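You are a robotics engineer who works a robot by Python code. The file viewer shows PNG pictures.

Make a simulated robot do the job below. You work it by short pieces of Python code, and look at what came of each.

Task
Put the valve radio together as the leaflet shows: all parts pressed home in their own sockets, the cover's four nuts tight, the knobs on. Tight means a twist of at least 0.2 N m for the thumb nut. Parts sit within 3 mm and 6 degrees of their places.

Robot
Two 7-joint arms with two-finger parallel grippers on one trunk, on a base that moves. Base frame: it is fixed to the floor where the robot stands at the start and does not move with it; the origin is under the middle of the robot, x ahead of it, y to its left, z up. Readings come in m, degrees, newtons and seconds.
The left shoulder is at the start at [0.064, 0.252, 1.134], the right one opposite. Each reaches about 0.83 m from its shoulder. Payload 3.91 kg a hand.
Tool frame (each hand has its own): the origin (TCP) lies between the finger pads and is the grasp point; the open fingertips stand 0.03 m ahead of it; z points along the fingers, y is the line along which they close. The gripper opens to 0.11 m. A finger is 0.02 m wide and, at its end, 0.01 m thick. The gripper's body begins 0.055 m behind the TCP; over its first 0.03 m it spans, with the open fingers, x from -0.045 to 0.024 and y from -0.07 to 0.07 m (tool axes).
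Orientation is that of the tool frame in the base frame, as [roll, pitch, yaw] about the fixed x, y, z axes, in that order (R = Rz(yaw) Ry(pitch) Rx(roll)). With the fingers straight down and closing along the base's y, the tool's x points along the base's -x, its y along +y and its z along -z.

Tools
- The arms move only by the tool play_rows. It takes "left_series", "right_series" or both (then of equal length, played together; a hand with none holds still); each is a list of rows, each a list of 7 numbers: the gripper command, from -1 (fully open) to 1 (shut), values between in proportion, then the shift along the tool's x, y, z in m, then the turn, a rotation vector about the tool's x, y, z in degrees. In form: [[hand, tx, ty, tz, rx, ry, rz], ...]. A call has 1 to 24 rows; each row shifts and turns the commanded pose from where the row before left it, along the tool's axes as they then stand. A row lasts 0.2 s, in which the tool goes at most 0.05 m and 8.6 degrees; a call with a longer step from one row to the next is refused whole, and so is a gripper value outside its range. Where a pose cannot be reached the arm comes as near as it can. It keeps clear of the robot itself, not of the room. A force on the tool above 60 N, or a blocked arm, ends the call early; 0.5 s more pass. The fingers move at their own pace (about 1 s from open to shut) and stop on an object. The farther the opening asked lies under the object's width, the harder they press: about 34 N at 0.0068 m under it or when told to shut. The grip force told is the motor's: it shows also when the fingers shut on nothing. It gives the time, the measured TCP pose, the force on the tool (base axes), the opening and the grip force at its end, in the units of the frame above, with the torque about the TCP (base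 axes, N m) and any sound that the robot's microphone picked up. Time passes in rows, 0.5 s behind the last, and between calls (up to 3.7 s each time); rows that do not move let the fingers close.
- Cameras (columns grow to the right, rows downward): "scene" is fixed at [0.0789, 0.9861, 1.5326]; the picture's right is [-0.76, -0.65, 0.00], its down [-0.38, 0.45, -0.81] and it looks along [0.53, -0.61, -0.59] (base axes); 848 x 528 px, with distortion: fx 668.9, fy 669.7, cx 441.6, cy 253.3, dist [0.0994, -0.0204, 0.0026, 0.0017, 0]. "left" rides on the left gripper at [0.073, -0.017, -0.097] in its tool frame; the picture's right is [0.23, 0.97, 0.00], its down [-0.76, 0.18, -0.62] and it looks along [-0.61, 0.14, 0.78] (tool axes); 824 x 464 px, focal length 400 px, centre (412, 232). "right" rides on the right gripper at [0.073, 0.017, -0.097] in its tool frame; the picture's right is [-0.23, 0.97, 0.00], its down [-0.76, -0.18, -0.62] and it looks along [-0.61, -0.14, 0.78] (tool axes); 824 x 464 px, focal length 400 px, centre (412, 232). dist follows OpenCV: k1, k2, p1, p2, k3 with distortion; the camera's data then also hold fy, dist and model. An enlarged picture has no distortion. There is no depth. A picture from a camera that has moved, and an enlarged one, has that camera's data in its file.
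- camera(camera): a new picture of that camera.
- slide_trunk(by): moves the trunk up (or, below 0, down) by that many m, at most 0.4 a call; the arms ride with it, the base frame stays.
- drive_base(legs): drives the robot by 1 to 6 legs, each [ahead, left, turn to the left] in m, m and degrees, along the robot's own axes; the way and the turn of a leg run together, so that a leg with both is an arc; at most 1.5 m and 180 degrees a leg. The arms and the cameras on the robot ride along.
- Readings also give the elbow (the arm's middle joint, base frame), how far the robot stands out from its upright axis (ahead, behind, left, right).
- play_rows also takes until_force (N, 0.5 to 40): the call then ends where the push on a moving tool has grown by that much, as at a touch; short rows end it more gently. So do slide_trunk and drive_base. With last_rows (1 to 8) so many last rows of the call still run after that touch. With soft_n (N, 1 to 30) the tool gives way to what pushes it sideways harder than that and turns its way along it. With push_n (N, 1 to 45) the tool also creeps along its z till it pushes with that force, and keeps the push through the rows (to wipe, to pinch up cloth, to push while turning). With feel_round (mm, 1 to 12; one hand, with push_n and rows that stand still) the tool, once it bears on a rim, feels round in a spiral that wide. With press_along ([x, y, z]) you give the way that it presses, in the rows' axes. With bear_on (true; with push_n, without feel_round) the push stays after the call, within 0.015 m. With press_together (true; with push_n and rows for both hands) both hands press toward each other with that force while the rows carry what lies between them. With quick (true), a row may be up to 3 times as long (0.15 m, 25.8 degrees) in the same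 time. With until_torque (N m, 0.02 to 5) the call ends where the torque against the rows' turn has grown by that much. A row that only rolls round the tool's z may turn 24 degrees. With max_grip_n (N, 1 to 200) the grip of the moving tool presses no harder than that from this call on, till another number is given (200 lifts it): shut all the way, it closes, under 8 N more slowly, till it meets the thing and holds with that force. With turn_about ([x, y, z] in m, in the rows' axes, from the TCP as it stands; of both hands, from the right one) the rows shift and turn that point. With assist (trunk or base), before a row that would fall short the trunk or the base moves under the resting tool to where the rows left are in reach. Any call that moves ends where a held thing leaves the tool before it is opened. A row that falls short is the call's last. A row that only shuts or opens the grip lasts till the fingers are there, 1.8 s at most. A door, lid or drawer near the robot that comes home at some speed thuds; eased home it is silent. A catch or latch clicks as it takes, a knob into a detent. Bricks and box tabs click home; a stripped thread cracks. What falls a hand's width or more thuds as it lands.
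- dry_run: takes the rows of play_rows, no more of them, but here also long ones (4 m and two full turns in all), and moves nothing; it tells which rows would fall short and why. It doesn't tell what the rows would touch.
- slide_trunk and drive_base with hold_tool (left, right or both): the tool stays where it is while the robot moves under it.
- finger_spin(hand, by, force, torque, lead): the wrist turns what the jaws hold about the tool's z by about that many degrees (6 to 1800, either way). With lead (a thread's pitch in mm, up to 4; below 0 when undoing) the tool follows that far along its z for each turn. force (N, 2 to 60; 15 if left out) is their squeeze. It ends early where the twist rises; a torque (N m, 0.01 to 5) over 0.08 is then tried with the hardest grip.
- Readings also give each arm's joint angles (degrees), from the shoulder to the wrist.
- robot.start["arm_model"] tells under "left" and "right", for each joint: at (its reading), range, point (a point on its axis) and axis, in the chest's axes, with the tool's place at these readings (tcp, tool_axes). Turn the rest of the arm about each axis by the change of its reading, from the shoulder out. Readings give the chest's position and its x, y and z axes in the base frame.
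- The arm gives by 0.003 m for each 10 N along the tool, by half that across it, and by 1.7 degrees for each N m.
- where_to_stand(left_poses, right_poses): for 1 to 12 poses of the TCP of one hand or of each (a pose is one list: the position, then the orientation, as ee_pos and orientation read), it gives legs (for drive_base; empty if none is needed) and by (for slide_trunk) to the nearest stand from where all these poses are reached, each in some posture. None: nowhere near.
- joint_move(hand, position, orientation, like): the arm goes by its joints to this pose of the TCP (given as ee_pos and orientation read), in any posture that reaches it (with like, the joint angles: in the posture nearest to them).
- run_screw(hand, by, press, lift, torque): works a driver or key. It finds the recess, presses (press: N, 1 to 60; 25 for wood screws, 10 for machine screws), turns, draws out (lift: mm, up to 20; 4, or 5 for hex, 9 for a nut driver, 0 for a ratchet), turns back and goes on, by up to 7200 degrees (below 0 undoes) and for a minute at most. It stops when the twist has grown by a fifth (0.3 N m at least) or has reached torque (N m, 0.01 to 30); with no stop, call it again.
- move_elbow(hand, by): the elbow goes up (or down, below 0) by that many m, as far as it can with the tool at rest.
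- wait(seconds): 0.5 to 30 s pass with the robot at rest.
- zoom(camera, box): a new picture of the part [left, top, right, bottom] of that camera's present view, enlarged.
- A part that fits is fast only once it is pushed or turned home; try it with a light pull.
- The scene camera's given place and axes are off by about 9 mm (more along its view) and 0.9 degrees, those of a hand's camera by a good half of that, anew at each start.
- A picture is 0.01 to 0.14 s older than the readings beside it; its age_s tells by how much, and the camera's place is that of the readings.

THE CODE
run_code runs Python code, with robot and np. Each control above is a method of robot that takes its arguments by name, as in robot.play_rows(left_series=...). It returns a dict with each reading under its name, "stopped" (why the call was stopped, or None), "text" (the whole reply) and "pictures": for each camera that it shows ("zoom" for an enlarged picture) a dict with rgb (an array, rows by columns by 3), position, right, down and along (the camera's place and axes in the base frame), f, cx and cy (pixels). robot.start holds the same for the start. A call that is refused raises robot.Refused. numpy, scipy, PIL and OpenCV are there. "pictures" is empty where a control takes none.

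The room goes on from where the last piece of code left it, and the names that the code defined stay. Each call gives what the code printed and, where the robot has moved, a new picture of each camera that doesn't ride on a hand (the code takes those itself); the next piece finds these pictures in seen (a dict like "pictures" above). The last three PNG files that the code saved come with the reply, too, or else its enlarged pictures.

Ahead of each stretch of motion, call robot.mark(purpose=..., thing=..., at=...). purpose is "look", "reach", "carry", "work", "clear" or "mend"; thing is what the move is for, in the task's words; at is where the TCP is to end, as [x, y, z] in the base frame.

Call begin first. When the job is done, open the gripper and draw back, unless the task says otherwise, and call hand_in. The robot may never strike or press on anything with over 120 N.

Request:
begin()

```text
The code runs in /workdir/runs/start0.
t: 0.0
left_ee_pos: [0.3187, 0.3639, 1.2013]
left_orientation: [-180.0, 0.0, -179.8]
left_wrist_force: [-0.5, 1.0, 0.3]
left_moment: [0.02, 0.0, 0.01]
left_gripper_width: 0.1103
left_finger_force: 0.0
left_joint angles: [27.6, 115.7, 35.0, 118.7, 130.9, -104.6, 42.4]
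left_elbow: [0.0865, 0.5418, 1.2922]
right_ee_pos: [0.2984, -0.0161, 1.1839]
right_orientation: [179.9, 0.0, -179.9]
right_wrist_force: [-0.2, 0.2, 0.1]
right_moment: [-0.01, 0.01, 0.0]
right_gripper_width: 0.11
right_finger_force: 0.0
right_joint angles: [134.3, 10.5, -61.0, 111.7, 119.6, -111.4, 111.4]
right_elbow: [0.3763, -0.2862, 1.2492]
trunk travel left (down, up): [-0.398, 0.117]
robot x, y, heading: [-0.0001, 0.0034, 0.1]
stands out: [0.451, 0.292, 0.624, 0.357]
chest position: [0.0459, -0.0002, 1.1443]
chest axes: [[0.891, 0.0, -0.4541], [0.0, 1.0, 0.0], [0.4541, 0.0, 0.891]]
at 0 s; pictures: scene
```

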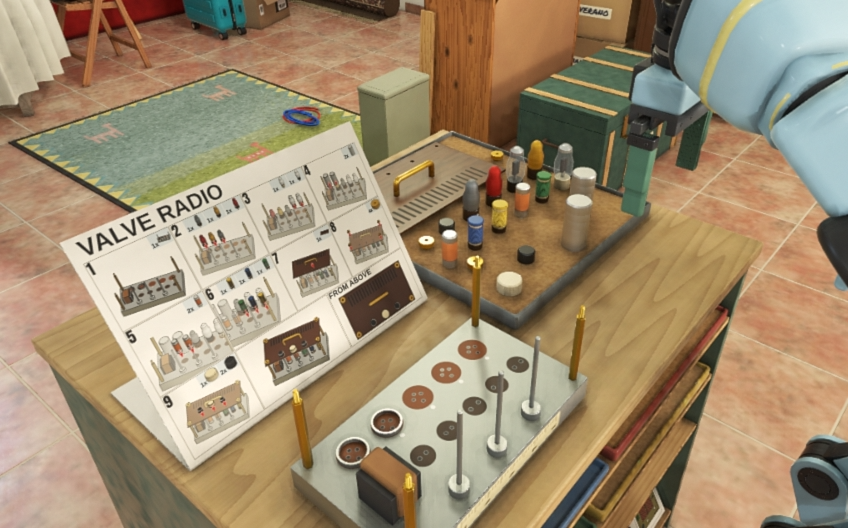

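```python
from PIL import Image
import cv2, json
print(robot.start.keys())
print(robot.start['arm_model'])
def save(p,name):
    Image.fromarray(p['rgb']).save(name)
r=robot.zoom(camera='scene',box=[50,110,440,480]); print(r['text']); save(r['pictures']['zoom'],'leaf.png')
r=robot.camera(camera='left'); save(r['pictures']['left'],'l.png'); print({k:v for k,v in r['pictures']['left'].items() if k!='rgb'})
r=robot.camera(camera='right'); save(r['pictures']['right'],'r.png'); print({k:v for k,v in r['pictures']['right'].items() if k!='rgb'})
```

```text
dict_keys(['stopped', 'text', 't', 'left_ee_pos', 'left_orientation', 'left_wrist_force', 'left_moment', 'left_gripper_width', 'left_finger_force', 'left_joint angles', 'left_elbow', 'right_ee_pos', 'right_orientation', 'right_wrist_force', 'right_moment', 'right_gripper_width', 'right_finger_force', 'right_joint angles', 'right_elbow', 'trunk travel left (down, up)', 'robot x, y, heading', 'stands out', 'chest position', 'chest axes', 'pictures', 'arm_model'])
{'left': {'at': [27.64, 115.7, 35.04, 118.74, 130.87, -104.63, 42.41], 'range': [[-66.0, 170.0], [-23.0, 147.0], [-147.0, 147.0], [2.0, 144.0], [-164.0, 164.0], [-115.0, 115.0], [-172.0, 172.0]], 'point': [[0.02, 0.182, 0.0], [0.02, 0.252, 0.0], [-0.0001, 0.342, 0.0384], [-0.0324, 0.5444, 0.153], [0.0207, 0.5005, 0.2293], [0.1298, 0.3643, 0.3442], [0.1548, 0.3643, 0.2952]], 'axis': [[0.0, -1.0, 0.0], [0.8859, 0.0, 0.4638], [0.2012, -0.9011, -0.3842], [0.8508, 0.3551, -0.3873], [-0.5223, 0.6516, -0.55], [-0.5999, -0.7392, -0.3061], [-0.4544, -0.0001, 0.8908]], 'slides': [False, False, False, False, False, False, False], 'tcp': [0.2161, 0.3643, 0.1749], 'tool_axes': [[-0.8908, -0.0013, -0.4544], [-0.0012, 1.0, -0.0005], [0.4544, 0.0001, -0.8908]]}, 'right': {'at': [134.32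, 10.49, -61.0, 111.71, 119.59, -111.42, 111.42], 'range': [[-66.0, 170.0], [-23.0, 147.0], [-147.0, 147.0], [2.0, 144.0], [-164.0, 164.0], [-115.0, 115.0], [-172.0, 172.0]], 'point': [[0.02, -0.182, 0.0], [0.02, -0.252, 0.0], [0.0902, -0.2702, 0.0686], [0.2474, -0.2868, 0.2424], [0.2184, -0.1972, 0.2835], [0.1204, -0.0162, 0.3193], [0.1454, -0.0161, 0.2703]], 'axis': [[0.0, -1.0, 0.0], [0.6986, 0.0, -0.7155], [0.7036, -0.182, 0.6869], [-0.6741, -0.4768, 0.5641], [-0.4691, 0.8663, 0.1716], [0.829, 0.365, 0.4238], [0.4548, 0.0011, -0.8906]], 'slides': [False, False, False, False, False, False, False], 'tcp': [0.2068, -0.016, 0.1501], 'tool_axes': [[-0.8906, 0.0003, -0.4548], [-0.0003, 1.0, 0.0011], [0.4548, 0.0011, -0.8906]]}}
1.44 times; it has an f, cx and cy of its own
{'position': array([0.2464, 0.3473, 1.2993]), 'right': array([-2.271e-01,  9.739e-01, -9.000e-04]), 'down': array([0.7613, 0.178 , 0.6234]), 'along': array([ 0.6073,  0.1408, -0.7819]), 'f': 400.0, 'cx': 412.0, 'cy': 232.0, 'age_s': 0.051}
{'position': array([ 2.2630e-01, -4.0000e-04,  1.2784e+00]), 'right': array([0.2277, 0.9738, 0.0017]), 'down': array([ 0.7603, -0.1788,  0.6245]), 'along': array([ 0.6084, -0.1409, -0.781 ]), 'f': 400.0, 'cx': 412.0, 'cy': 232.0, 'age_s': 0.021}
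at 0 s; pictures: leaf.png, l.png, r.png
```

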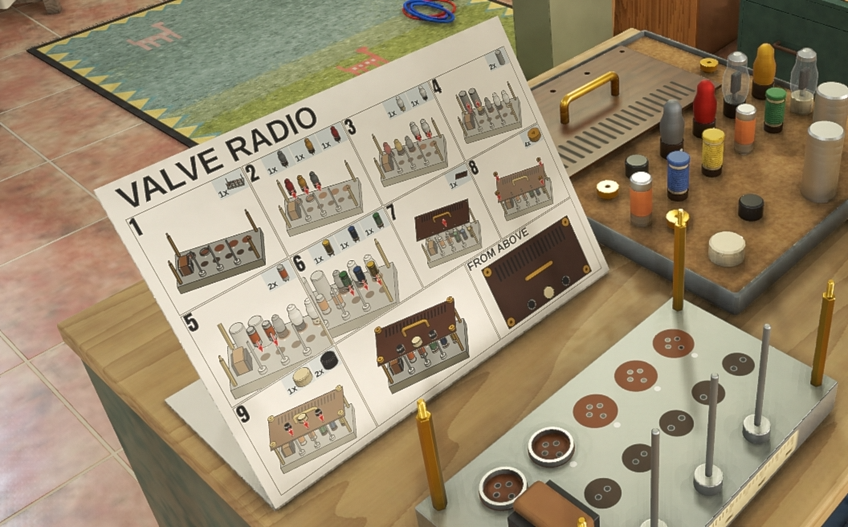

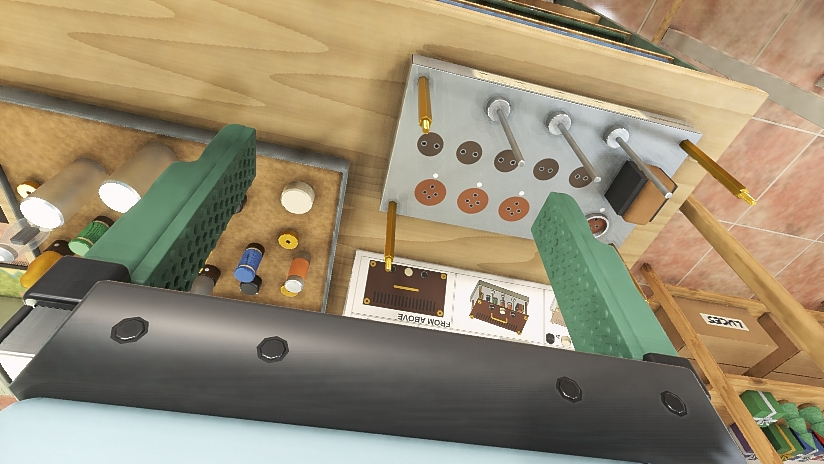

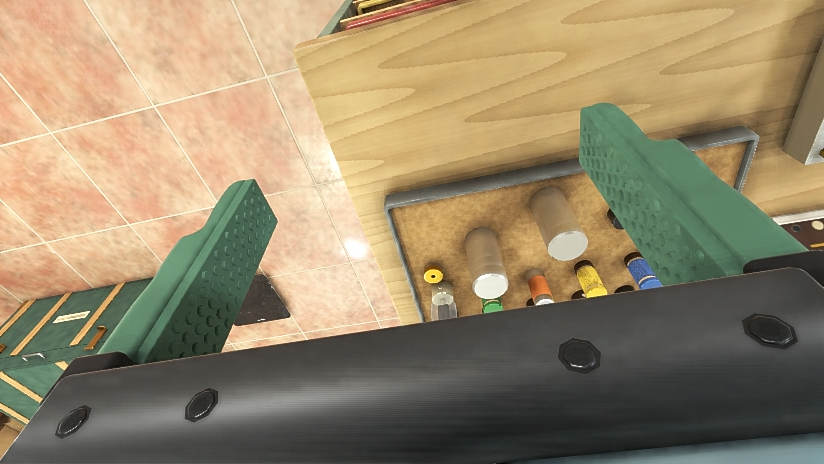

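```python
def Z(cam,box,name):
    r=robot.zoom(camera=cam,box=box); p=r['pictures']['zoom']; save(p,name); return p
Z('scene',[80,215,220,325],'a.png')
Z('scene',[165,180,305,290],'b.png')
Z('scene',[245,135,385,245],'c.png')
```

```text
at 0 s; pictures: a.png, b.png, c.png
```

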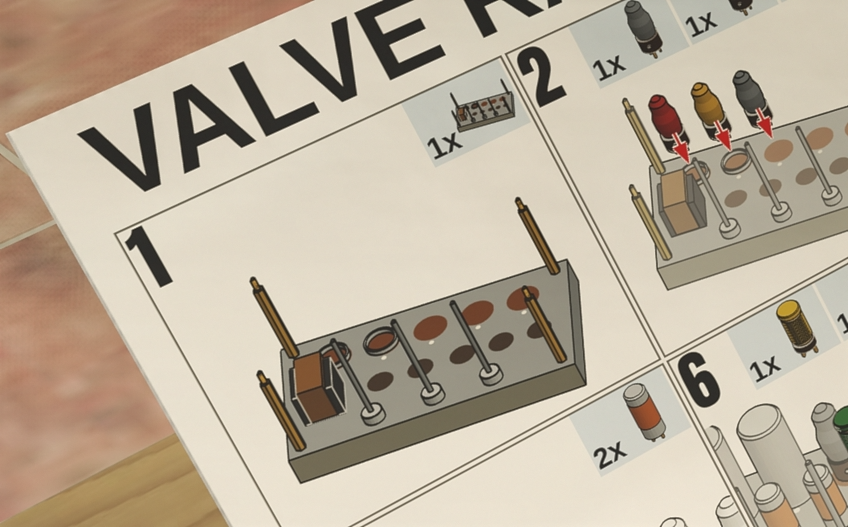

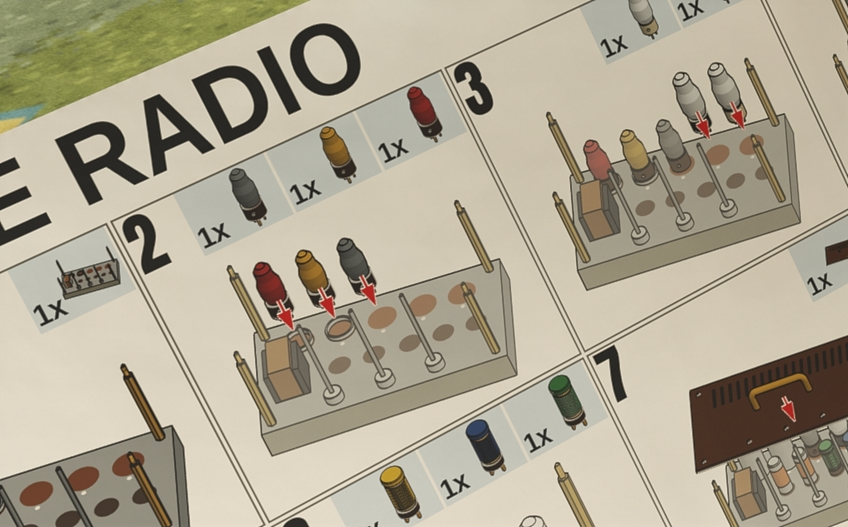

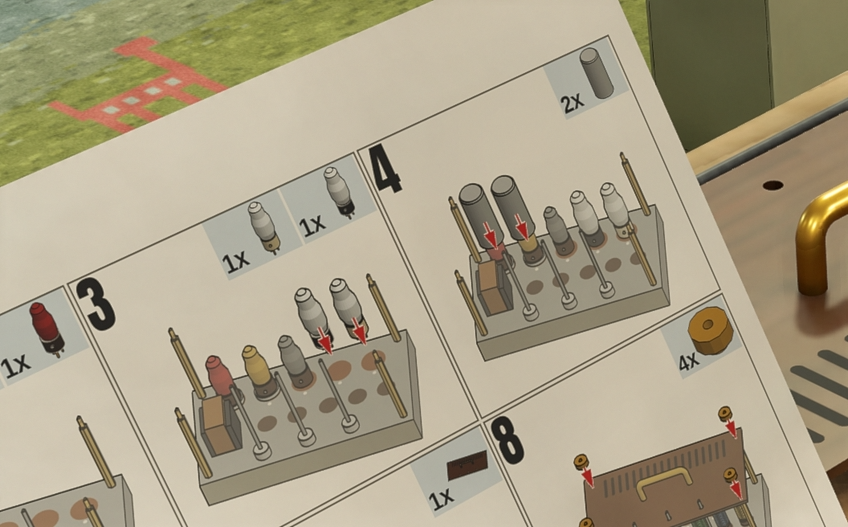

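```python
Z('scene',[120,290,260,400],'a.png')
Z('scene',[200,260,300,350],'b.png')
Z('scene',[270,190,410,300],'c.png')
```

```text
at 0 s; pictures: a.png, b.png, c.png
```

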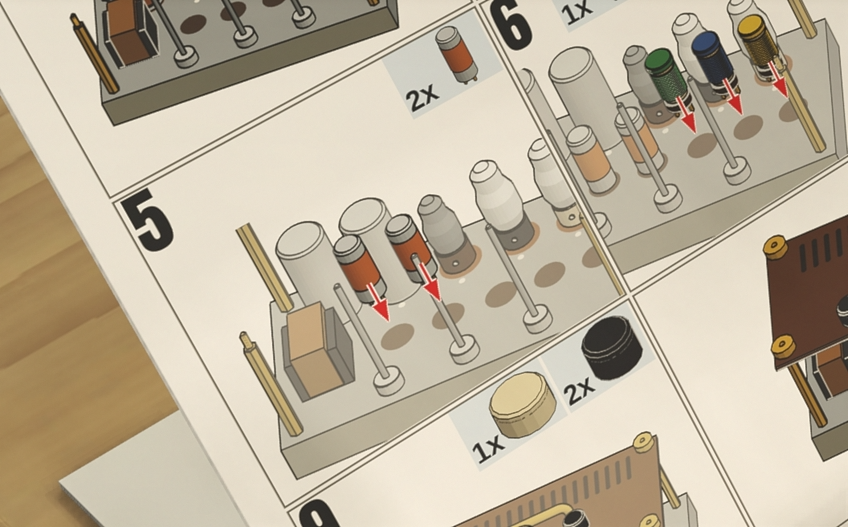

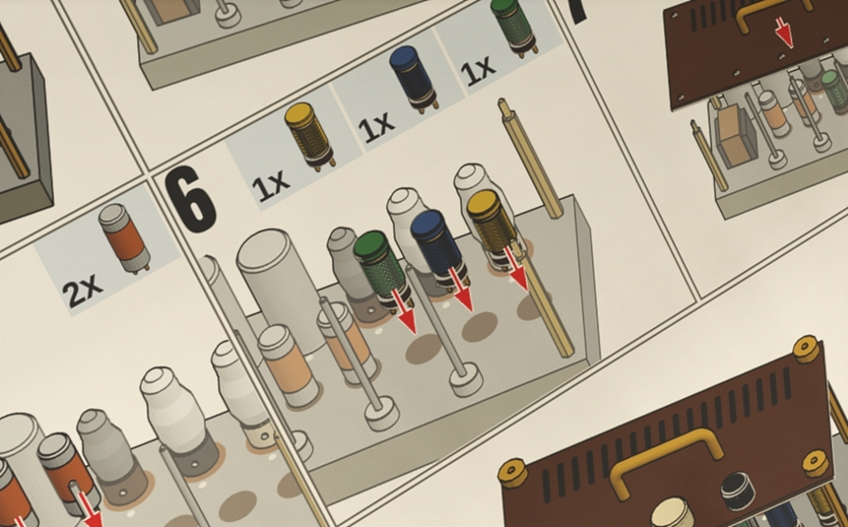

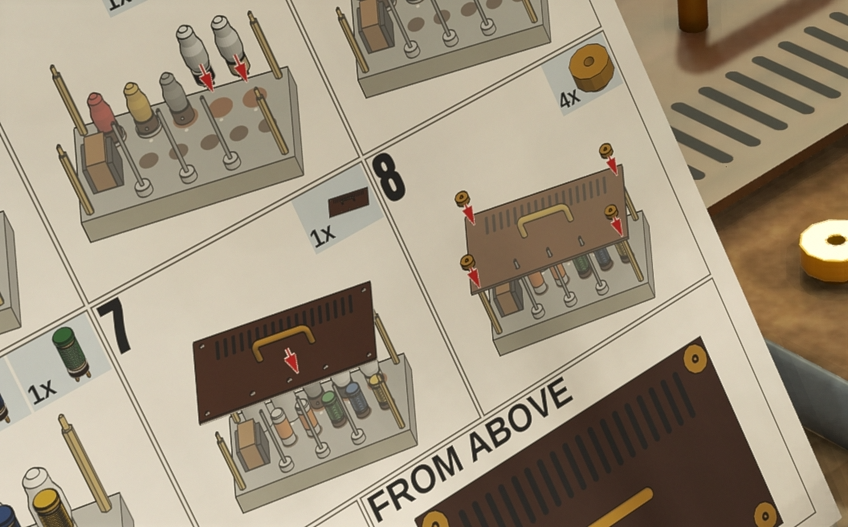

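```python
Z('scene',[150,350,290,460],'a.png')
Z('scene',[230,300,370,400],'b.png')
Z('scene',[310,250,440,350],'c.png')
```

```text
at 0 s; pictures: a.png, b.png, c.png
```

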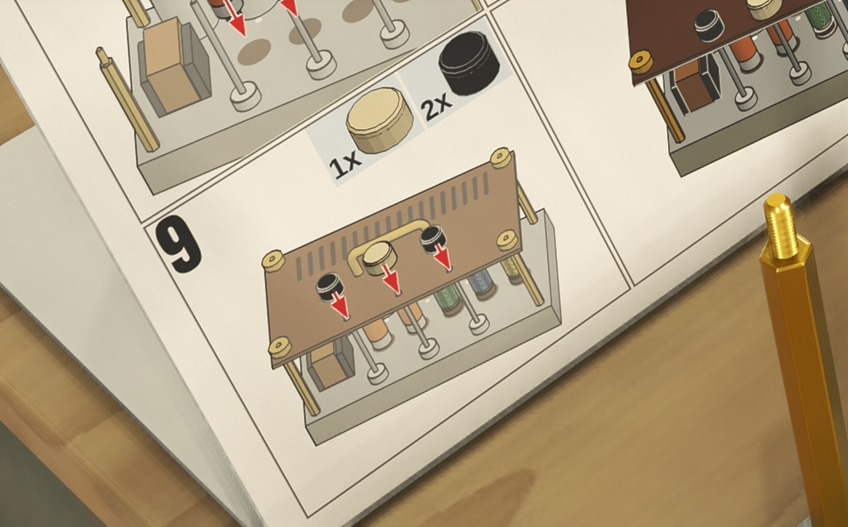

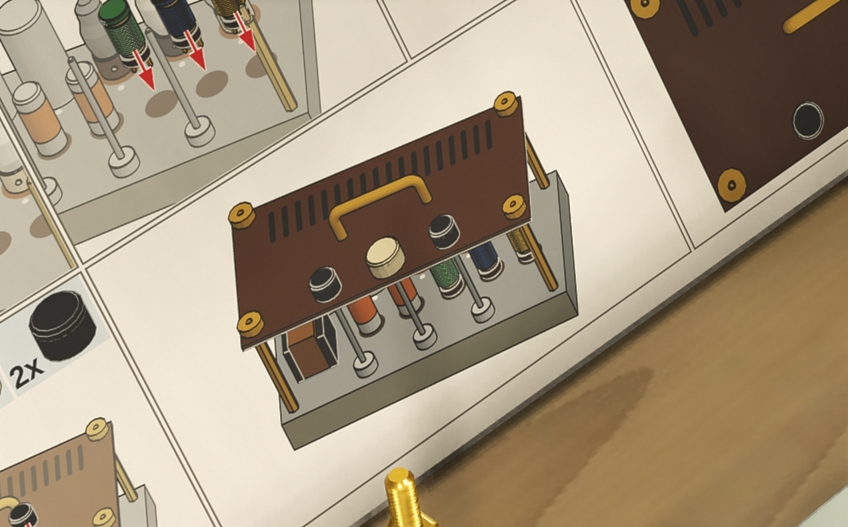

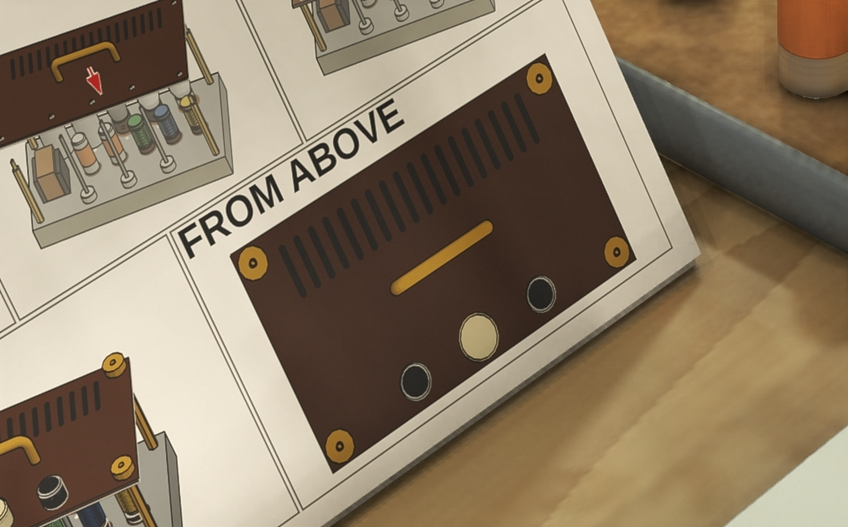

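```python
Z('scene',[400,120,660,320],'a.png')
Z('scene',[445,135,605,235],'b.png')
Z('scene',[405,200,565,300],'c.png')
```

```text
at 0 s; pictures: a.png, b.png, c.png
```

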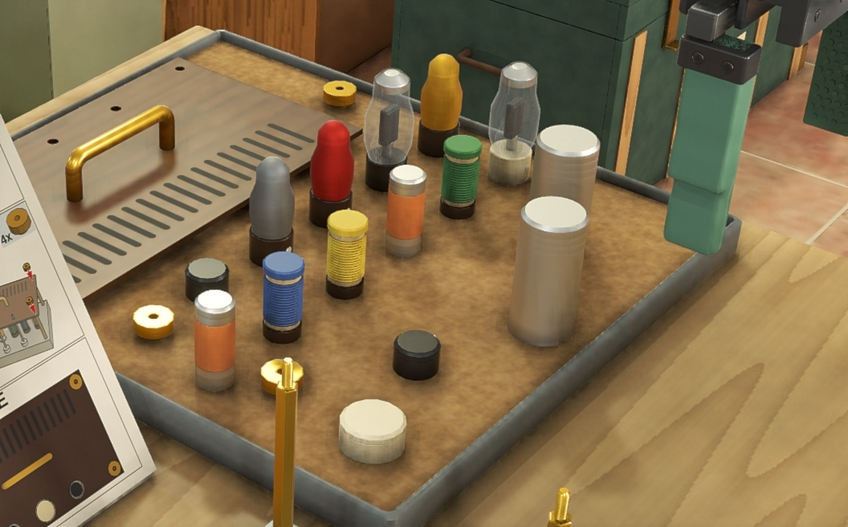

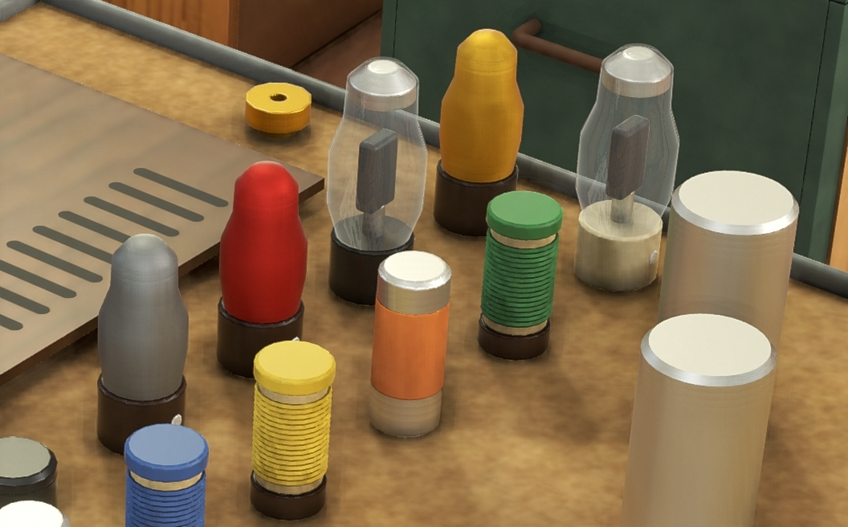

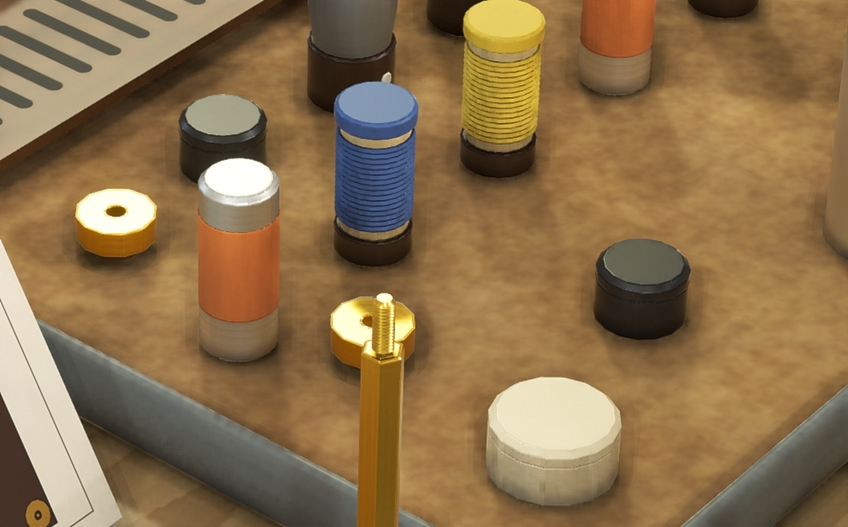

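```python
Z('scene',[320,370,480,490],'a.png')
Z('scene',[410,320,550,420],'b.png')
Z('scene',[270,155,335,215],'c.png')
```

```text
at 0 s; pictures: a.png, b.png, c.png
```

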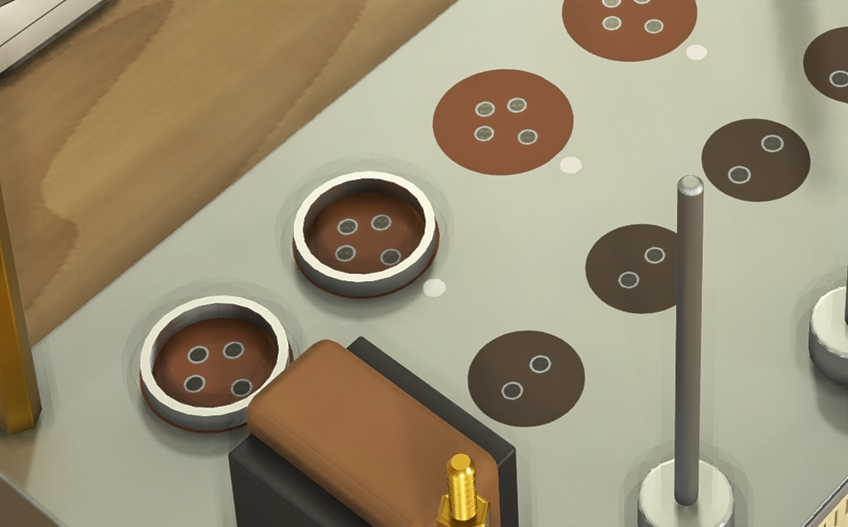

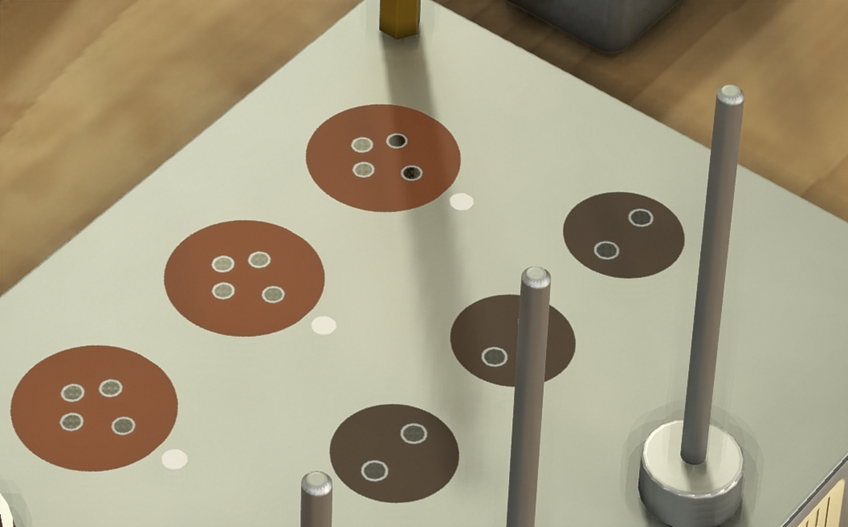

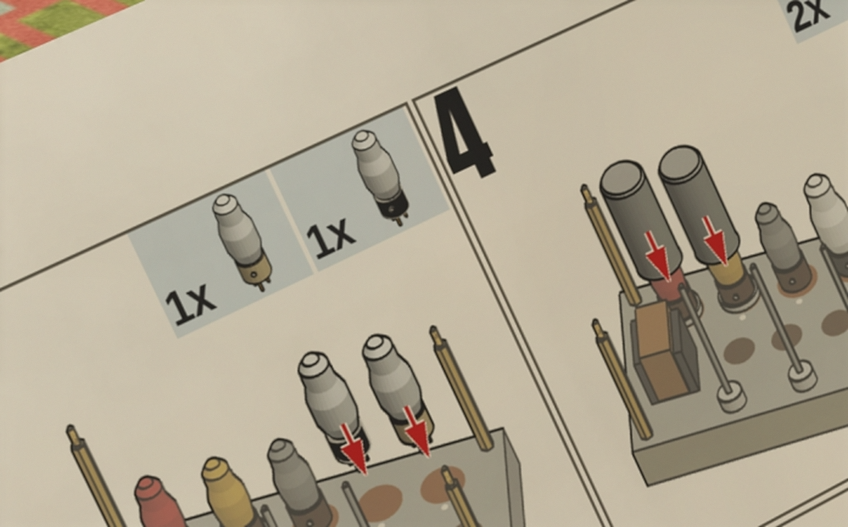

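```python
P={}
P['L0']=robot.camera(camera='left')['pictures']['left']
P['R0']=robot.camera(camera='right')['pictures']['right']
P['S0']=robot.camera(camera='scene')['pictures']['scene']
print({k:v for k,v in P['S0'].items() if k!='rgb'})
P['Lz1']=Z('left',[370,40,570,280],'a.png')
P['Lz2']=Z('left',[540,90,780,260],'b.png')
P['Lz3']=Z('left',[180,150,370,310],'c.png')
for k in ['Lz1','Lz2','Lz3']: print({kk:v for kk,v in P[k].items() if kk!='rgb'},P[k]['rgb'].shape)
```

```text
{'position': array([0.0789, 0.9861, 1.5326]), 'right': array([-0.7582, -0.652 ,  0.    ]), 'down': array([-0.3849,  0.4476, -0.8072]), 'along': array([ 0.5263, -0.612 , -0.5903]), 'f': 668.9, 'cx': 441.6, 'cy': 253.3, 'fy': 669.7, 'dist': array([ 0.0994, -0.0204,  0.0026,  0.0017,  0.    ]), 'model': 'radial', 'age_s': 0.081}
{'position': array([0.2464, 0.3473, 1.2993]), 'right': array([-2.271e-01,  9.739e-01, -9.000e-04]), 'down': array([0.7613, 0.178 , 0.6234]), 'along': array([ 0.6073,  0.1408, -0.7819]), 'f': 773.3, 'cx': 299.9, 'cy': 371.2, 'age_s': 0.051} (464, 824, 3)
{'position': array([0.2464, 0.3473, 1.2993]), 'right': array([-2.271e-01,  9.739e-01, -9.000e-04]), 'down': array([0.7613, 0.178 , 0.6234]), 'along': array([ 0.6073,  0.1408, -0.7819]), 'f': 1091.7, 'cx': -264.9, 'cy': 387.6, 'age_s': 0.051} (464, 824, 3)
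{'position': array([0.2464, 0.3473, 1.2993]), 'right': array([-2.271e-01,  9.739e-01, -9.000e-04]), 'down': array([0.7613, 0.178 , 0.6234]), 'along': array([ 0.6073,  0.1408, -0.7819]), 'f': 1160.0, 'cx': 809.3, 'cy': 237.8, 'age_s': 0.051} (464, 824, 3)
at 0 s; pictures: a.png, b.png, c.png
```

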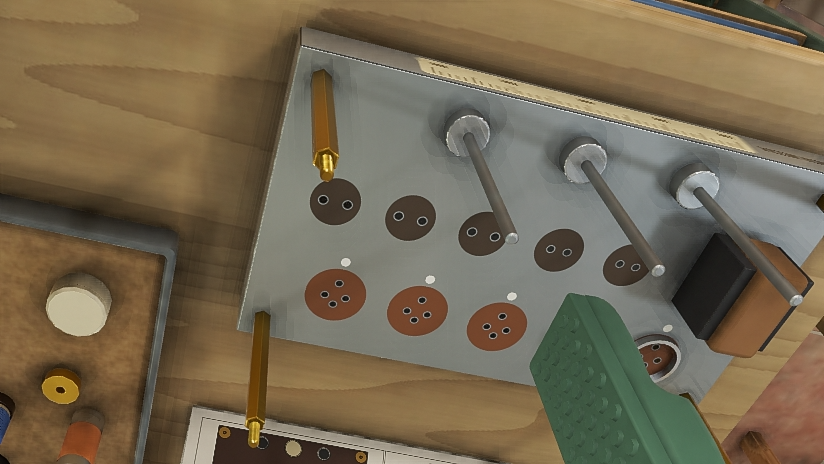

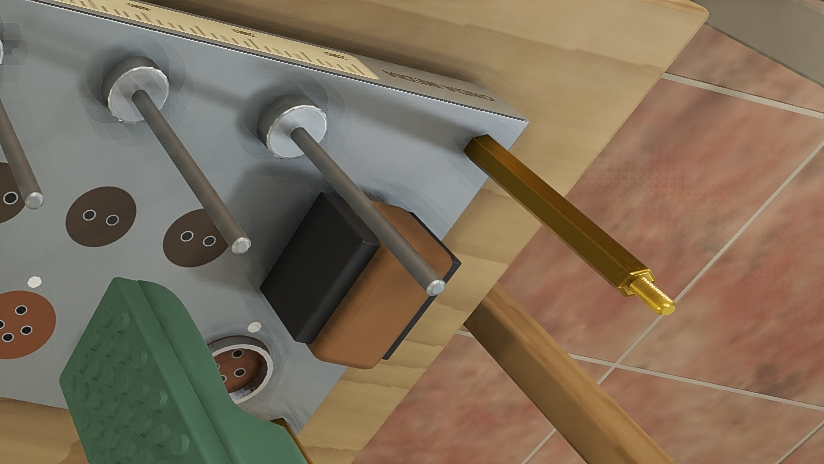

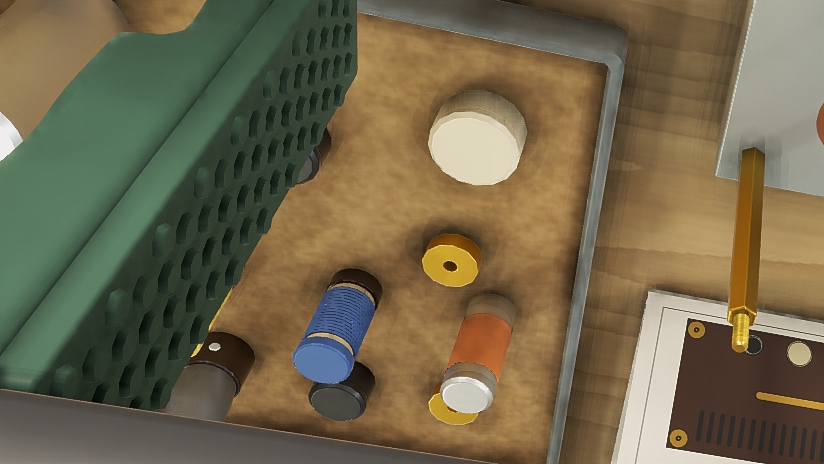

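```python
from scipy.spatial.transform import Rotation as Rot
from scipy.optimize import least_squares
np.set_printoptions(precision=4,suppress=True,linewidth=160)
def camR(p):
    M=np.array([p['right'],p['down'],p['along']]).T
    U,_,Vt=np.linalg.svd(M); return U@Vt
def nrm(p,uv):
    uv=np.array(uv,float).reshape(-1,2)
    if 'dist' in p:
        K=np.array([[p['f'],0,p['cx']],[0,p.get('fy',p['f']),p['cy']],[0,0,1]])
        return cv2.undistortPoints(uv.reshape(-1,1,2),K,np.array(p['dist'])).reshape(-1,2)
    return (uv-[p['cx'],p['cy']])/[p['f'],p.get('fy',p['f'])]
def ray(p,uv):
    n=nrm(p,uv)[0]; d=camR(p)@np.array([n[0],n[1],1]); return np.array(p['position']),d/np.linalg.norm(d)
def onz(p,uv,z):
    o,d=ray(p,uv); return o+d*(z-o[2])/d[2]
def tri(obs):
    A=np.zeros((3,3));b=np.zeros(3);rs=[]
    for p,uv in obs:
        o,d=ray(p,uv);M=np.eye(3)-np.outer(d,d);A+=M;b+=M@o;rs.append((o,M))
    x=np.linalg.solve(A,b); return x,np.array([np.linalg.norm(M@(x-o)) for o,M in rs])
def proj(p,X):
    X=np.array(X,float).reshape(-1,3); c=(X-p['position'])@camR(p); n=c[:,:2]/c[:,2:]
    if 'dist' in p:
        k1,k2,p1,p2,k3=p['dist'];x,y=n.T;r2=x*x+y*y;s=1+k1*r2+k2*r2*r2
        n=np.c_[x*s+2*p1*x*y+p2*(r2+2*x*x),y*s+p1*(r2+2*y*y)+2*p2*x*y]
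    return n*[p['f'],p.get('fy',p['f'])]+[p['cx'],p['cy']]
S=P['S0'];L=P['L0'];R=P['R0']
for n,s,l in [('V5',(472,349),(430,192)),('V4',(446,372),(472,200)),('V3',(417,397),(513,208)),('C5',(517,364),(430,144)),('C4',(497,383),(469,152)),('C2',(448,430),(546,169)),
   ('postFR tip',(583,307),(426,131)),('postBR tip',(478,257),(388,268)),('postFL tip',(409,475),(753,202)),('shaft3',(538,338),(521,163)),('shaft2',(501,374),(597,180)),('shaft1',(460,412),(668,195)),
   ('knob cream',(509,280),(297,199)),('nut',(475,262),(288,241)),('blue top',(476,219),(245,275)),('orange top',(449,235),(294,286))]:
    print(n,*tri([(S,s),(L,l)]))
for n,s,r in [('can1',(579,201),(568,245)),('can2',(584,174),(491,285))]:
    print(n,*tri([(S,s),(R,r)]))
print(tri([(S,(579,201)),(R,(568,245)),(L,(119,196))]))
print(tri([(S,(584,174)),(R,(491,285)),(L,(42,213))]))
```

```text
V5 [0.5054 0.4328 0.862 ] [0.0092 0.0092]
V4 [0.5059 0.4896 0.8603] [0.0093 0.0093]
V3 [0.507  0.5474 0.8584] [0.0091 0.0091]
C5 [0.4405 0.4155 0.8615] [0.0095 0.0095]
C4 [0.4394 0.4631 0.8631] [0.0094 0.0094]
C2 [0.4408 0.5636 0.8604] [0.0097 0.0097]
postFR tip [0.37   0.3891 0.9884] [0.0102 0.0102]
postBR tip [0.5309 0.3894 0.9884] [0.0079 0.0079]
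postFL tip [0.3709 0.7055 0.9843] [0.0101 0.0101]
shaft3 [0.3787 0.4749 0.9916] [0.0099 0.0099]
shaft2 [0.3793 0.5474 0.9898] [0.0106 0.0106]
shaft1 [0.3794 0.6184 0.9896] [0.0103 0.0103]
knob cream [0.5588 0.2671 0.8592] [0.0078 0.0078]
nut [0.6358 0.2585 0.8553] [0.0093 0.0093]
blue top [0.6686 0.2139 0.9047] [0.0073 0.0073]
orange top [0.6742 0.2801 0.9044] [0.0082 0.0082]
can1 [0.5383 0.1025 0.94  ] [0.0068 0.0068]
can2 [0.582  0.0136 0.9388] [0.0077 0.0077]
(array([0.5397, 0.1014, 0.9425]), array([0.0097, 0.0041, 0.0058]))
(array([0.5835, 0.0132, 0.9413]), array([0.0106, 0.0048, 0.0058]))
at 0 s; pictures: none, as the robot has not moved
```

```python
Z('scene',[600,0,848,230],'a.png')
Z('scene',[365,125,525,235],'b.png')
Z('right',[400,170,680,330],'c.png')
for n,uv,z in [('handle',(414,170),0.885),('coverA',(497,160),0.85),('coverB',(455,138),0.85),('trayNearL',(519,322),0.85),('trayNearR',(648,204),0.85),('trayFarR',(449,131),0.85),('tableNR',(762,243),0.83),('tableFL',(34,342),0.83),('tableFR',(440,130),0.83),('leafTL',(61,243),1.05),('leafBL',(190,470),0.83),('leafBR',(427,299),0.83)]:
    print(n,onz(S,uv,z))
```

```text
handle [0.8791 0.1392 0.885 ]
coverA [ 0.8174 -0.0536  0.85  ]
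coverB [ 0.9516 -0.0749  0.85  ]
trayNearL [0.4843 0.3353 0.85  ]
trayNearR [ 0.4939 -0.098   0.85  ]
trayFarR [ 0.9847 -0.0932  0.85  ]
tableNR [ 0.2946 -0.1379  0.83  ]
tableFL [1.0168 0.8141 0.83  ]
tableFR [ 1.0309 -0.115   0.83  ]
leafTL [0.8751 0.771  1.05  ]
leafBL [0.6474 0.7944 0.83  ]
leafBR [0.6413 0.3685 0.83  ]
at 0 s; pictures: a.png, b.png, c.png
```

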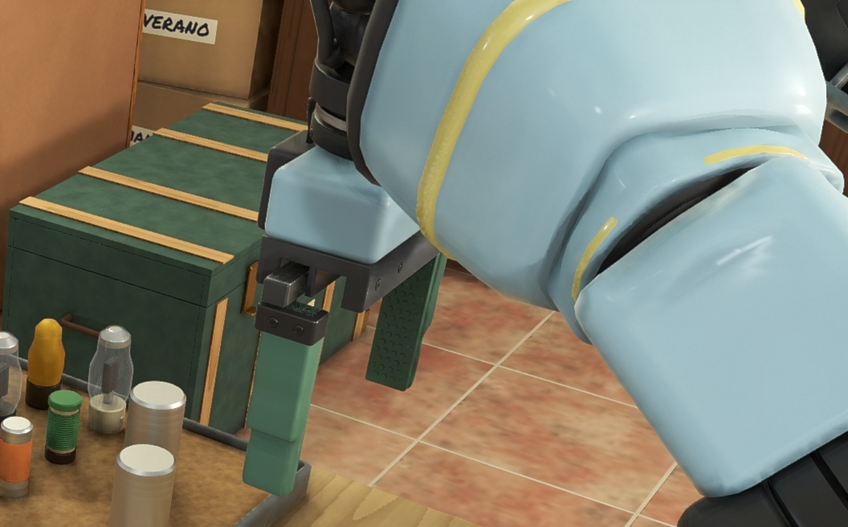

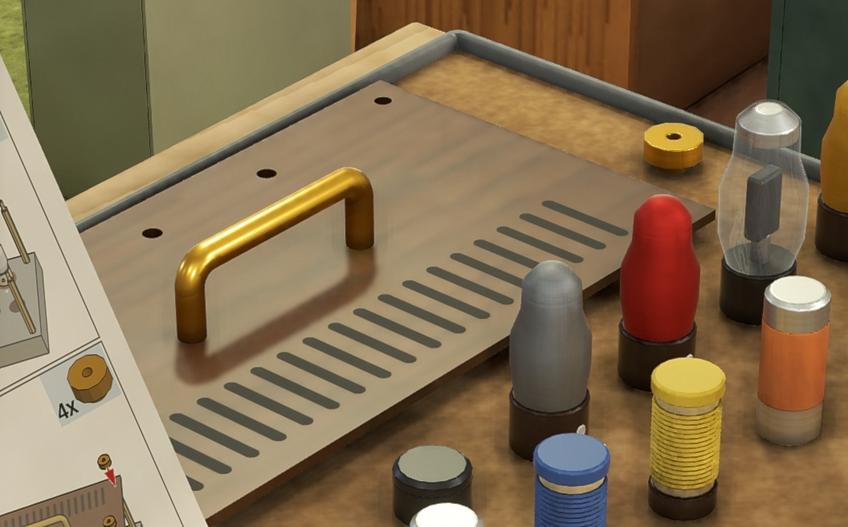

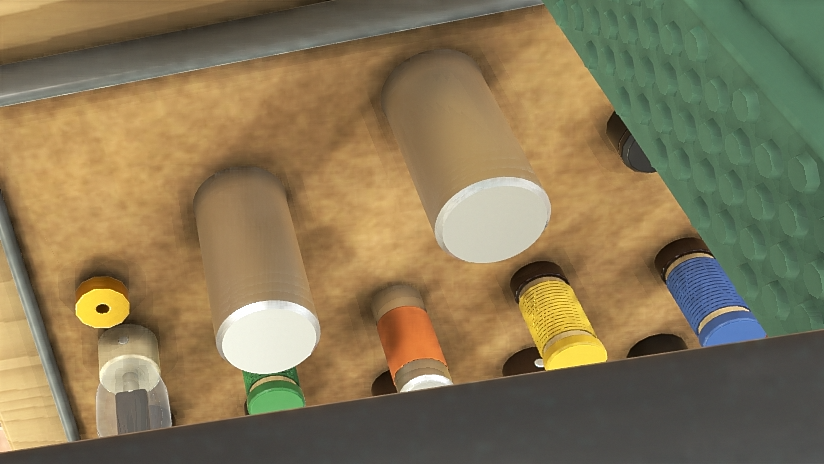

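```python
def W(lp=None,rp=None):
    kw={}
    if lp: kw['left_poses']=lp
    if rp: kw['right_poses']=rp
    r=robot.where_to_stand(**kw); return r['text']
D=[180,0,180]
print(W([[0.72,0.15,0.92]+D,[0.72,0.0,0.92]+D,[0.72,0.0,1.05]+D,[0.5,0.66,0.93]+D,[0.5,0.66,1.06]+D,[0.44,0.42,0.93]+D]))
print(W([[0.66,-0.06,0.92]+D,[0.66,-0.06,1.05]+D,[0.77,-0.06,0.87]+D,[0.37,0.70,1.0]+D,[0.37,0.39,1.0]+D]))
print(W([[0.87,0.14,0.89]+D,[0.87,0.14,1.0]+D]))
print(W([[0.87,0.14,0.89,180,0,0],[0.87,0.14,1.0,180,0,0]]))
print(W(None,[[0.87,0.14,0.89]+D,[0.87,0.14,1.0]+D]))
print(W(None,[[0.72,0.15,0.92]+D,[0.72,0.0,0.92]+D,[0.72,0.0,1.05]+D,[0.5,0.66,0.93]+D]))
```

```text
legs: [[0.0, 0.15, 0.0], [0.0, 0.0, -60.0]]
by: 0.0
legs: [[0.0, 0.075, 0.0], [0.0, 0.0, -60.0]]
by: 0.0
legs: [[0.45, -0.45, 0.0]]
by: 0.0
legs: [[0.45, -0.45, 0.0]]
by: 0.0
legs: [[0.6, -0.45, 0.0], [0.0, 0.0, 90.0]]
by: -0.1
legs: [[0.0, 0.15, 0.0], [0.0, 0.0, 90.0]]
by: 0.0
at 0 s; pictures: scene
```

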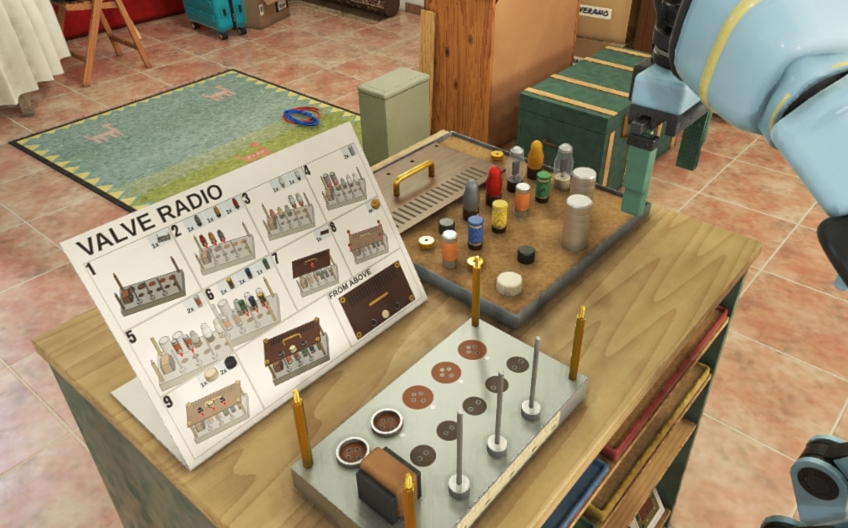

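```python
import time, pickle
from scipy import ndimage as ndi
SIZE={'scene':(848,528),'left':(824,464),'right':(824,464)}
DT={'scene':np.zeros(6),'left':np.zeros(6),'right':np.zeros(6)}   # mount corrections in the camera frame (t, rotvec)
def corr(p,cam=None):
    cam=cam or p['cam']; d=DT[cam]; R0=camR(p); R1=R0@Rot.from_rotvec(d[3:]).as_matrix()
    q=dict(p); q['position']=np.array(p['position'])+R0@d[:3]; q['right'],q['down'],q['along']=R1.T; return q
def shot(cam):
    p=robot.camera(camera=cam)['pictures'][cam]; p['cam']=cam; return p
def zbox(cam,uv,k):
    w,h=SIZE[cam]; bw,bh=w/k,h/k
    l=min(max(uv[0]-bw/2,0),w-bw); t=min(max(uv[1]-bh/2,0),h-bh)
    p=robot.zoom(camera=cam,box=[float(l),float(t),float(l+bw),float(t+bh)])['pictures']['zoom']; p['cam']=cam; return p
def zat(base,X,k=6):
    return zbox(base['cam'],proj(corr(base),X)[0],k)
def samp(q,X):
    uv=proj(q,X.reshape(-1,3)); im=q['rgb']
    out=np.stack([ndi.map_coordinates(im[...,c].astype(np.float32),[uv[:,1],uv[:,0]],order=1,mode='constant',cval=0) for c in range(3)],-1)
    return out.reshape(X.shape[:-1]+(3,))
def rect(q,c,hx,hy,res):
    # top view: up = +x, left = +y
    xs=c[0]+np.arange(hx,-hx,-res); ys=c[1]+np.arange(hy,-hy,-res)
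    G=np.stack(np.meshgrid(xs,ys,indexing='ij')+(np.full((len(xs),len(ys)),c[2]),),-1) if isinstance(np.meshgrid(xs,ys),tuple) else np.stack(np.meshgrid(xs,ys,indexing='ij')+[np.full((len(xs),len(ys)),c[2])],-1)
    return samp(q,G).clip(0,255).astype(np.uint8)
for k,c in (('S0','scene'),('L0','left'),('R0','right')): P[k]['cam']=c
t=time.time(); z=zbox('left',(472,200),6); print(time.time()-t, {k:v for k,v in z.items() if k!='rgb'})
save(z,'a.png')
X=onz(P['L0'],(472,200),0.86); print(X)
Image.fromarray(rect(z,X,0.03,0.04,0.0001)).save('b.png')
z2=zbox('scene',(446,372),6); X2=onz(P['S0'],(446,372),0.86); print(X2,{k:v for k,v in z2.items() if k!='rgb'})
Image.fromarray(rect(z2,X2,0.03,0.04,0.0001)).save('c.png')
```

```text
0.7590329647064209 {'position': array([0.2464, 0.3473, 1.2993]), 'right': array([-0.2271,  0.9739, -0.0009]), 'down': array([0.7613, 0.178 , 0.6234]), 'along': array([ 0.6073,  0.1408, -0.7819]), 'f': 2397.9, 'cx': 52.3, 'cy': 423.8, 'age_s': 0.051, 'cam': 'left'}
[0.517  0.4913 0.86  ]
[0.4951 0.4929 0.86  ] {'position': array([0.0789, 0.9861, 1.5326]), 'right': array([-0.7582, -0.652 ,  0.    ]), 'down': array([-0.3849,  0.4476, -0.8072]), 'along': array([ 0.5263, -0.612 , -0.5903]), 'f': 4023.9, 'cx': 397.7, 'cy': -445.4, 'age_s': 0.081, 'cam': 'scene'}
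at 0 s; pictures: a.png, b.png, c.png
```

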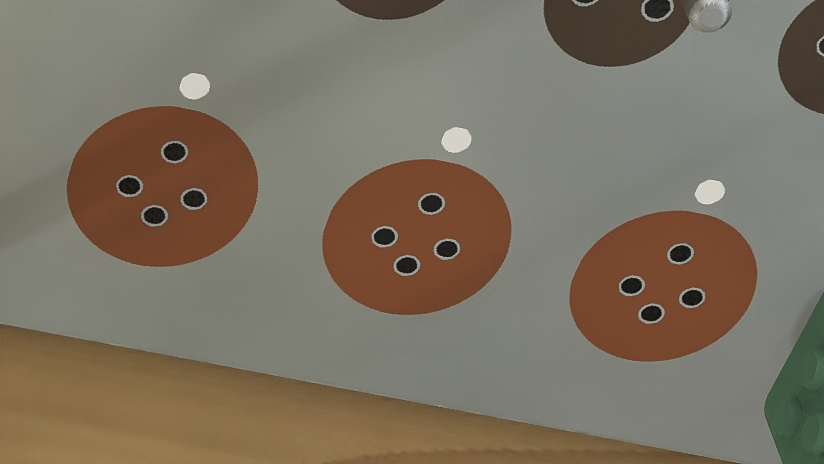

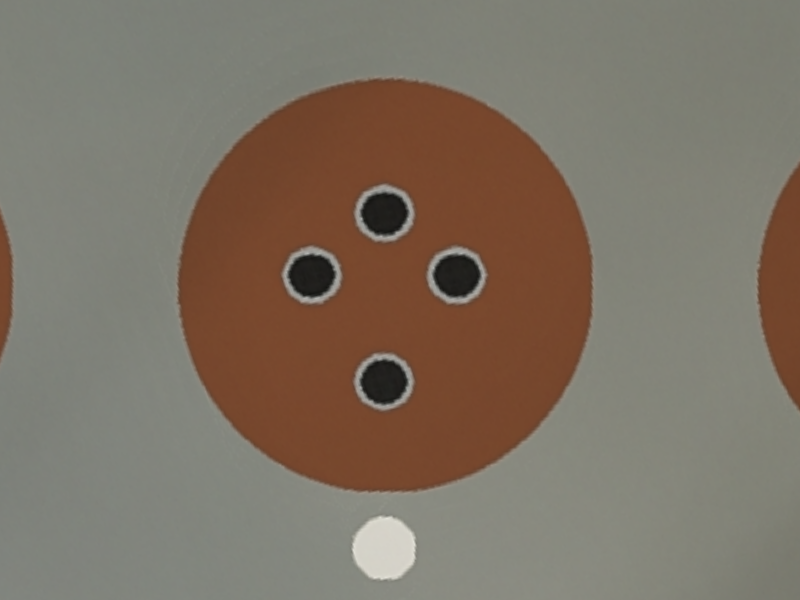

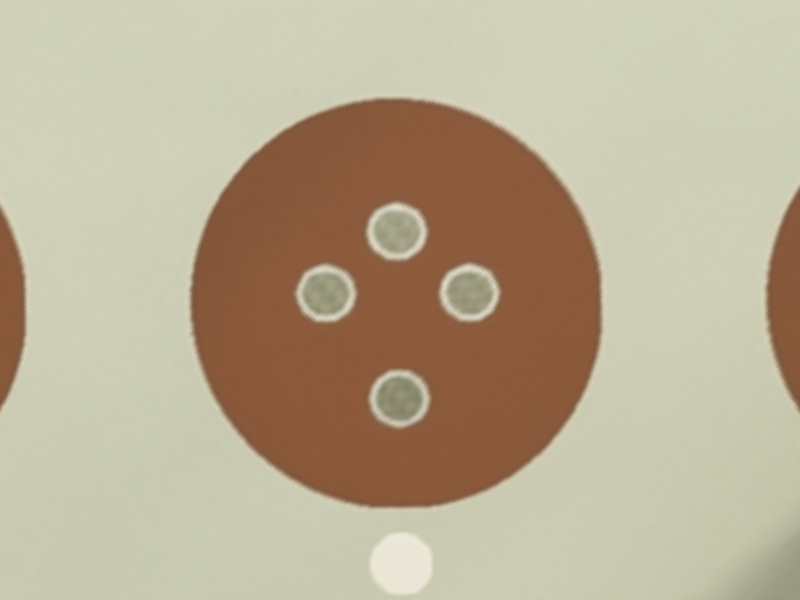

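```python
from PIL import ImageDraw
def fitcirc(q,c,r,win=None,iters=4,n=90,fixr=False,sign=0,arc=None):
    c=np.array(c,float); win=win or 0.35*r
    th=np.linspace(0,2*np.pi,n,endpoint=False) if arc is None else np.radians(np.linspace(arc[0],arc[1],n))
    u=np.c_[np.cos(th),np.sin(th),np.zeros(n)]
    dist=np.linalg.norm(c-q['position']); px=dist/q['f']
    for it in range(iters):
        w=max(win*(0.55**it),2.5*px); step=px/3
        rr=np.arange(max(r-w-3*px,0),r+w+3*px,step)
        I=samp(q,c+u[:,None,:]*rr[None,:,None])
        g=ndi.gaussian_filter1d(I,2.0,axis=1,order=1)
        m=np.linalg.norm(g,axis=2) if sign==0 else sign*g.sum(2)
        m[:,(rr<r-w)|(rr>r+w)]=-1e9
        j=m.argmax(1); s=m[np.arange(n),j]; ok=s>0.25*np.median(s)
        pts=(c+u*rr[j][:,None])[ok,:2]
        f=lambda v:(np.linalg.norm(pts-v[:2],axis=1)-(r if fixr else v[2]))/px
        sol=least_squares(f,[c[0],c[1],r],loss='cauchy',f_scale=1.5 if it<2 else 0.7,x_scale=px)
        c[:2]=sol.x[:2]; r=r if fixr else sol.x[2]
    res=np.abs(f(sol.x)); return c,r,(res<1.2).sum()/n
def tile(q,c,r,h=None,label='',S=200):
    h=h or 1.5*r; im=Image.fromarray(rect(q,c,h,h,2*h/S)).resize((S,S)); d=ImageDraw.Draw(im)
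    k=S/2/h
    for a in np.linspace(0,2*np.pi,24,endpoint=False): 
        x,y=S/2+k*r*np.cos(a),S/2+k*r*np.sin(a); d.ellipse([x-1,y-1,x+1,y+1],fill=(0,255,255))
    d.line([S/2-4,S/2,S/2+4,S/2],fill=(255,0,255)); d.line([S/2,S/2-4,S/2,S/2+4],fill=(255,0,255)); d.text((3,3),label,fill=(255,255,0)); return im
def montage(ts,name,cols=6):
    w,h=ts[0].size; rows=(len(ts)+cols-1)//cols; M=Image.new('RGB',(w*min(cols,len(ts)),h*rows))
    for i,t in enumerate(ts): M.paste(t,(w*(i%cols),h*(i//cols)))
    M.save(name)
OBS=[]  # dict(view,name,n=(x/z,y/z in true camera frame),sig)
VIEW={} # view -> dict(cam,position,R,stand)
STAND=0
def regview(v,p): VIEW[v]=dict(cam=p['cam'],pos=np.array(p['position']),R=camR(p),stand=STAND)
def addobs(v,name,q,X,sig=0.15):
    c=(np.array(X)-q['position'])@camR(q); 
    OBS[:]=[o for o in OBS if not(o['view']==v and o['name']==name)]
    OBS.append(dict(view=v,name=name,n=c[:2]/c[2],sig=sig/ (669 if VIEW[v]['cam']=='scene' else 400)))
ZS={}
def meas(v,name,uv,z,r,k=6,**kw):
    p=P[v]; zp=zbox(p['cam'],uv,k); ZS[(v,name)]=zp; q=corr(zp); c0=onz(corr(p),uv,z)
    c,rr,ok=fitcirc(q,c0,r,**kw); addobs(v,name,q,c)
    return tile(q,c,rr,label=f'{v} {name} r{rr*1e3:.1f} {ok:.2f}')
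for v in ('S0','L0','R0'): regview(v,P[v])
ts=[]
for n,s,l in [('V5',(472,349),(430,192)),('V4',(446,372),(472,200)),('V3',(417,397),(513,208))]:
    ts+= [meas('S0',n,s,0.86,0.0205),meas('L0',n,l,0.86,0.0205)]
for n,s,l in [('C5',(517,364),(430,144)),('C4',(497,383),(469,152)),('C3',(475,406),(507,161)),('C2',(448,430),(546,169)),('C1',(423,455),(581,177))]:
    ts+= [meas('S0',n,s,0.86,0.015),meas('L0',n,l,0.86,0.015)]
for n,s,l,z,r in [('KC',(509,279.5),(297,200),0.859,0.017),('N1',(475.5,261),(288,241),0.855,0.0125),('blue',(476,219),(245,274),0.905,0.011),('or1',(450,234),(294,286),0.904,0.009)]:
    ts+= [meas('S0',n,s,z,r),meas('L0',n,l,z,r)]
for n,s,l,z,r in [('can1',(579,201),(568,245),0.94,0.019),('can2',(584,174),(491,285),0.94,0.019)]:
    ts+= [meas('S0',n,s,z,r),meas('R0',n,l,z,r)]
ts+=[meas('L0','can1',(119,196),0.94,0.019),meas('L0','can2',(42,213),0.94,0.019)]
montage(ts,'a.png')
```

```text
at 0 s; pictures: a.png
```

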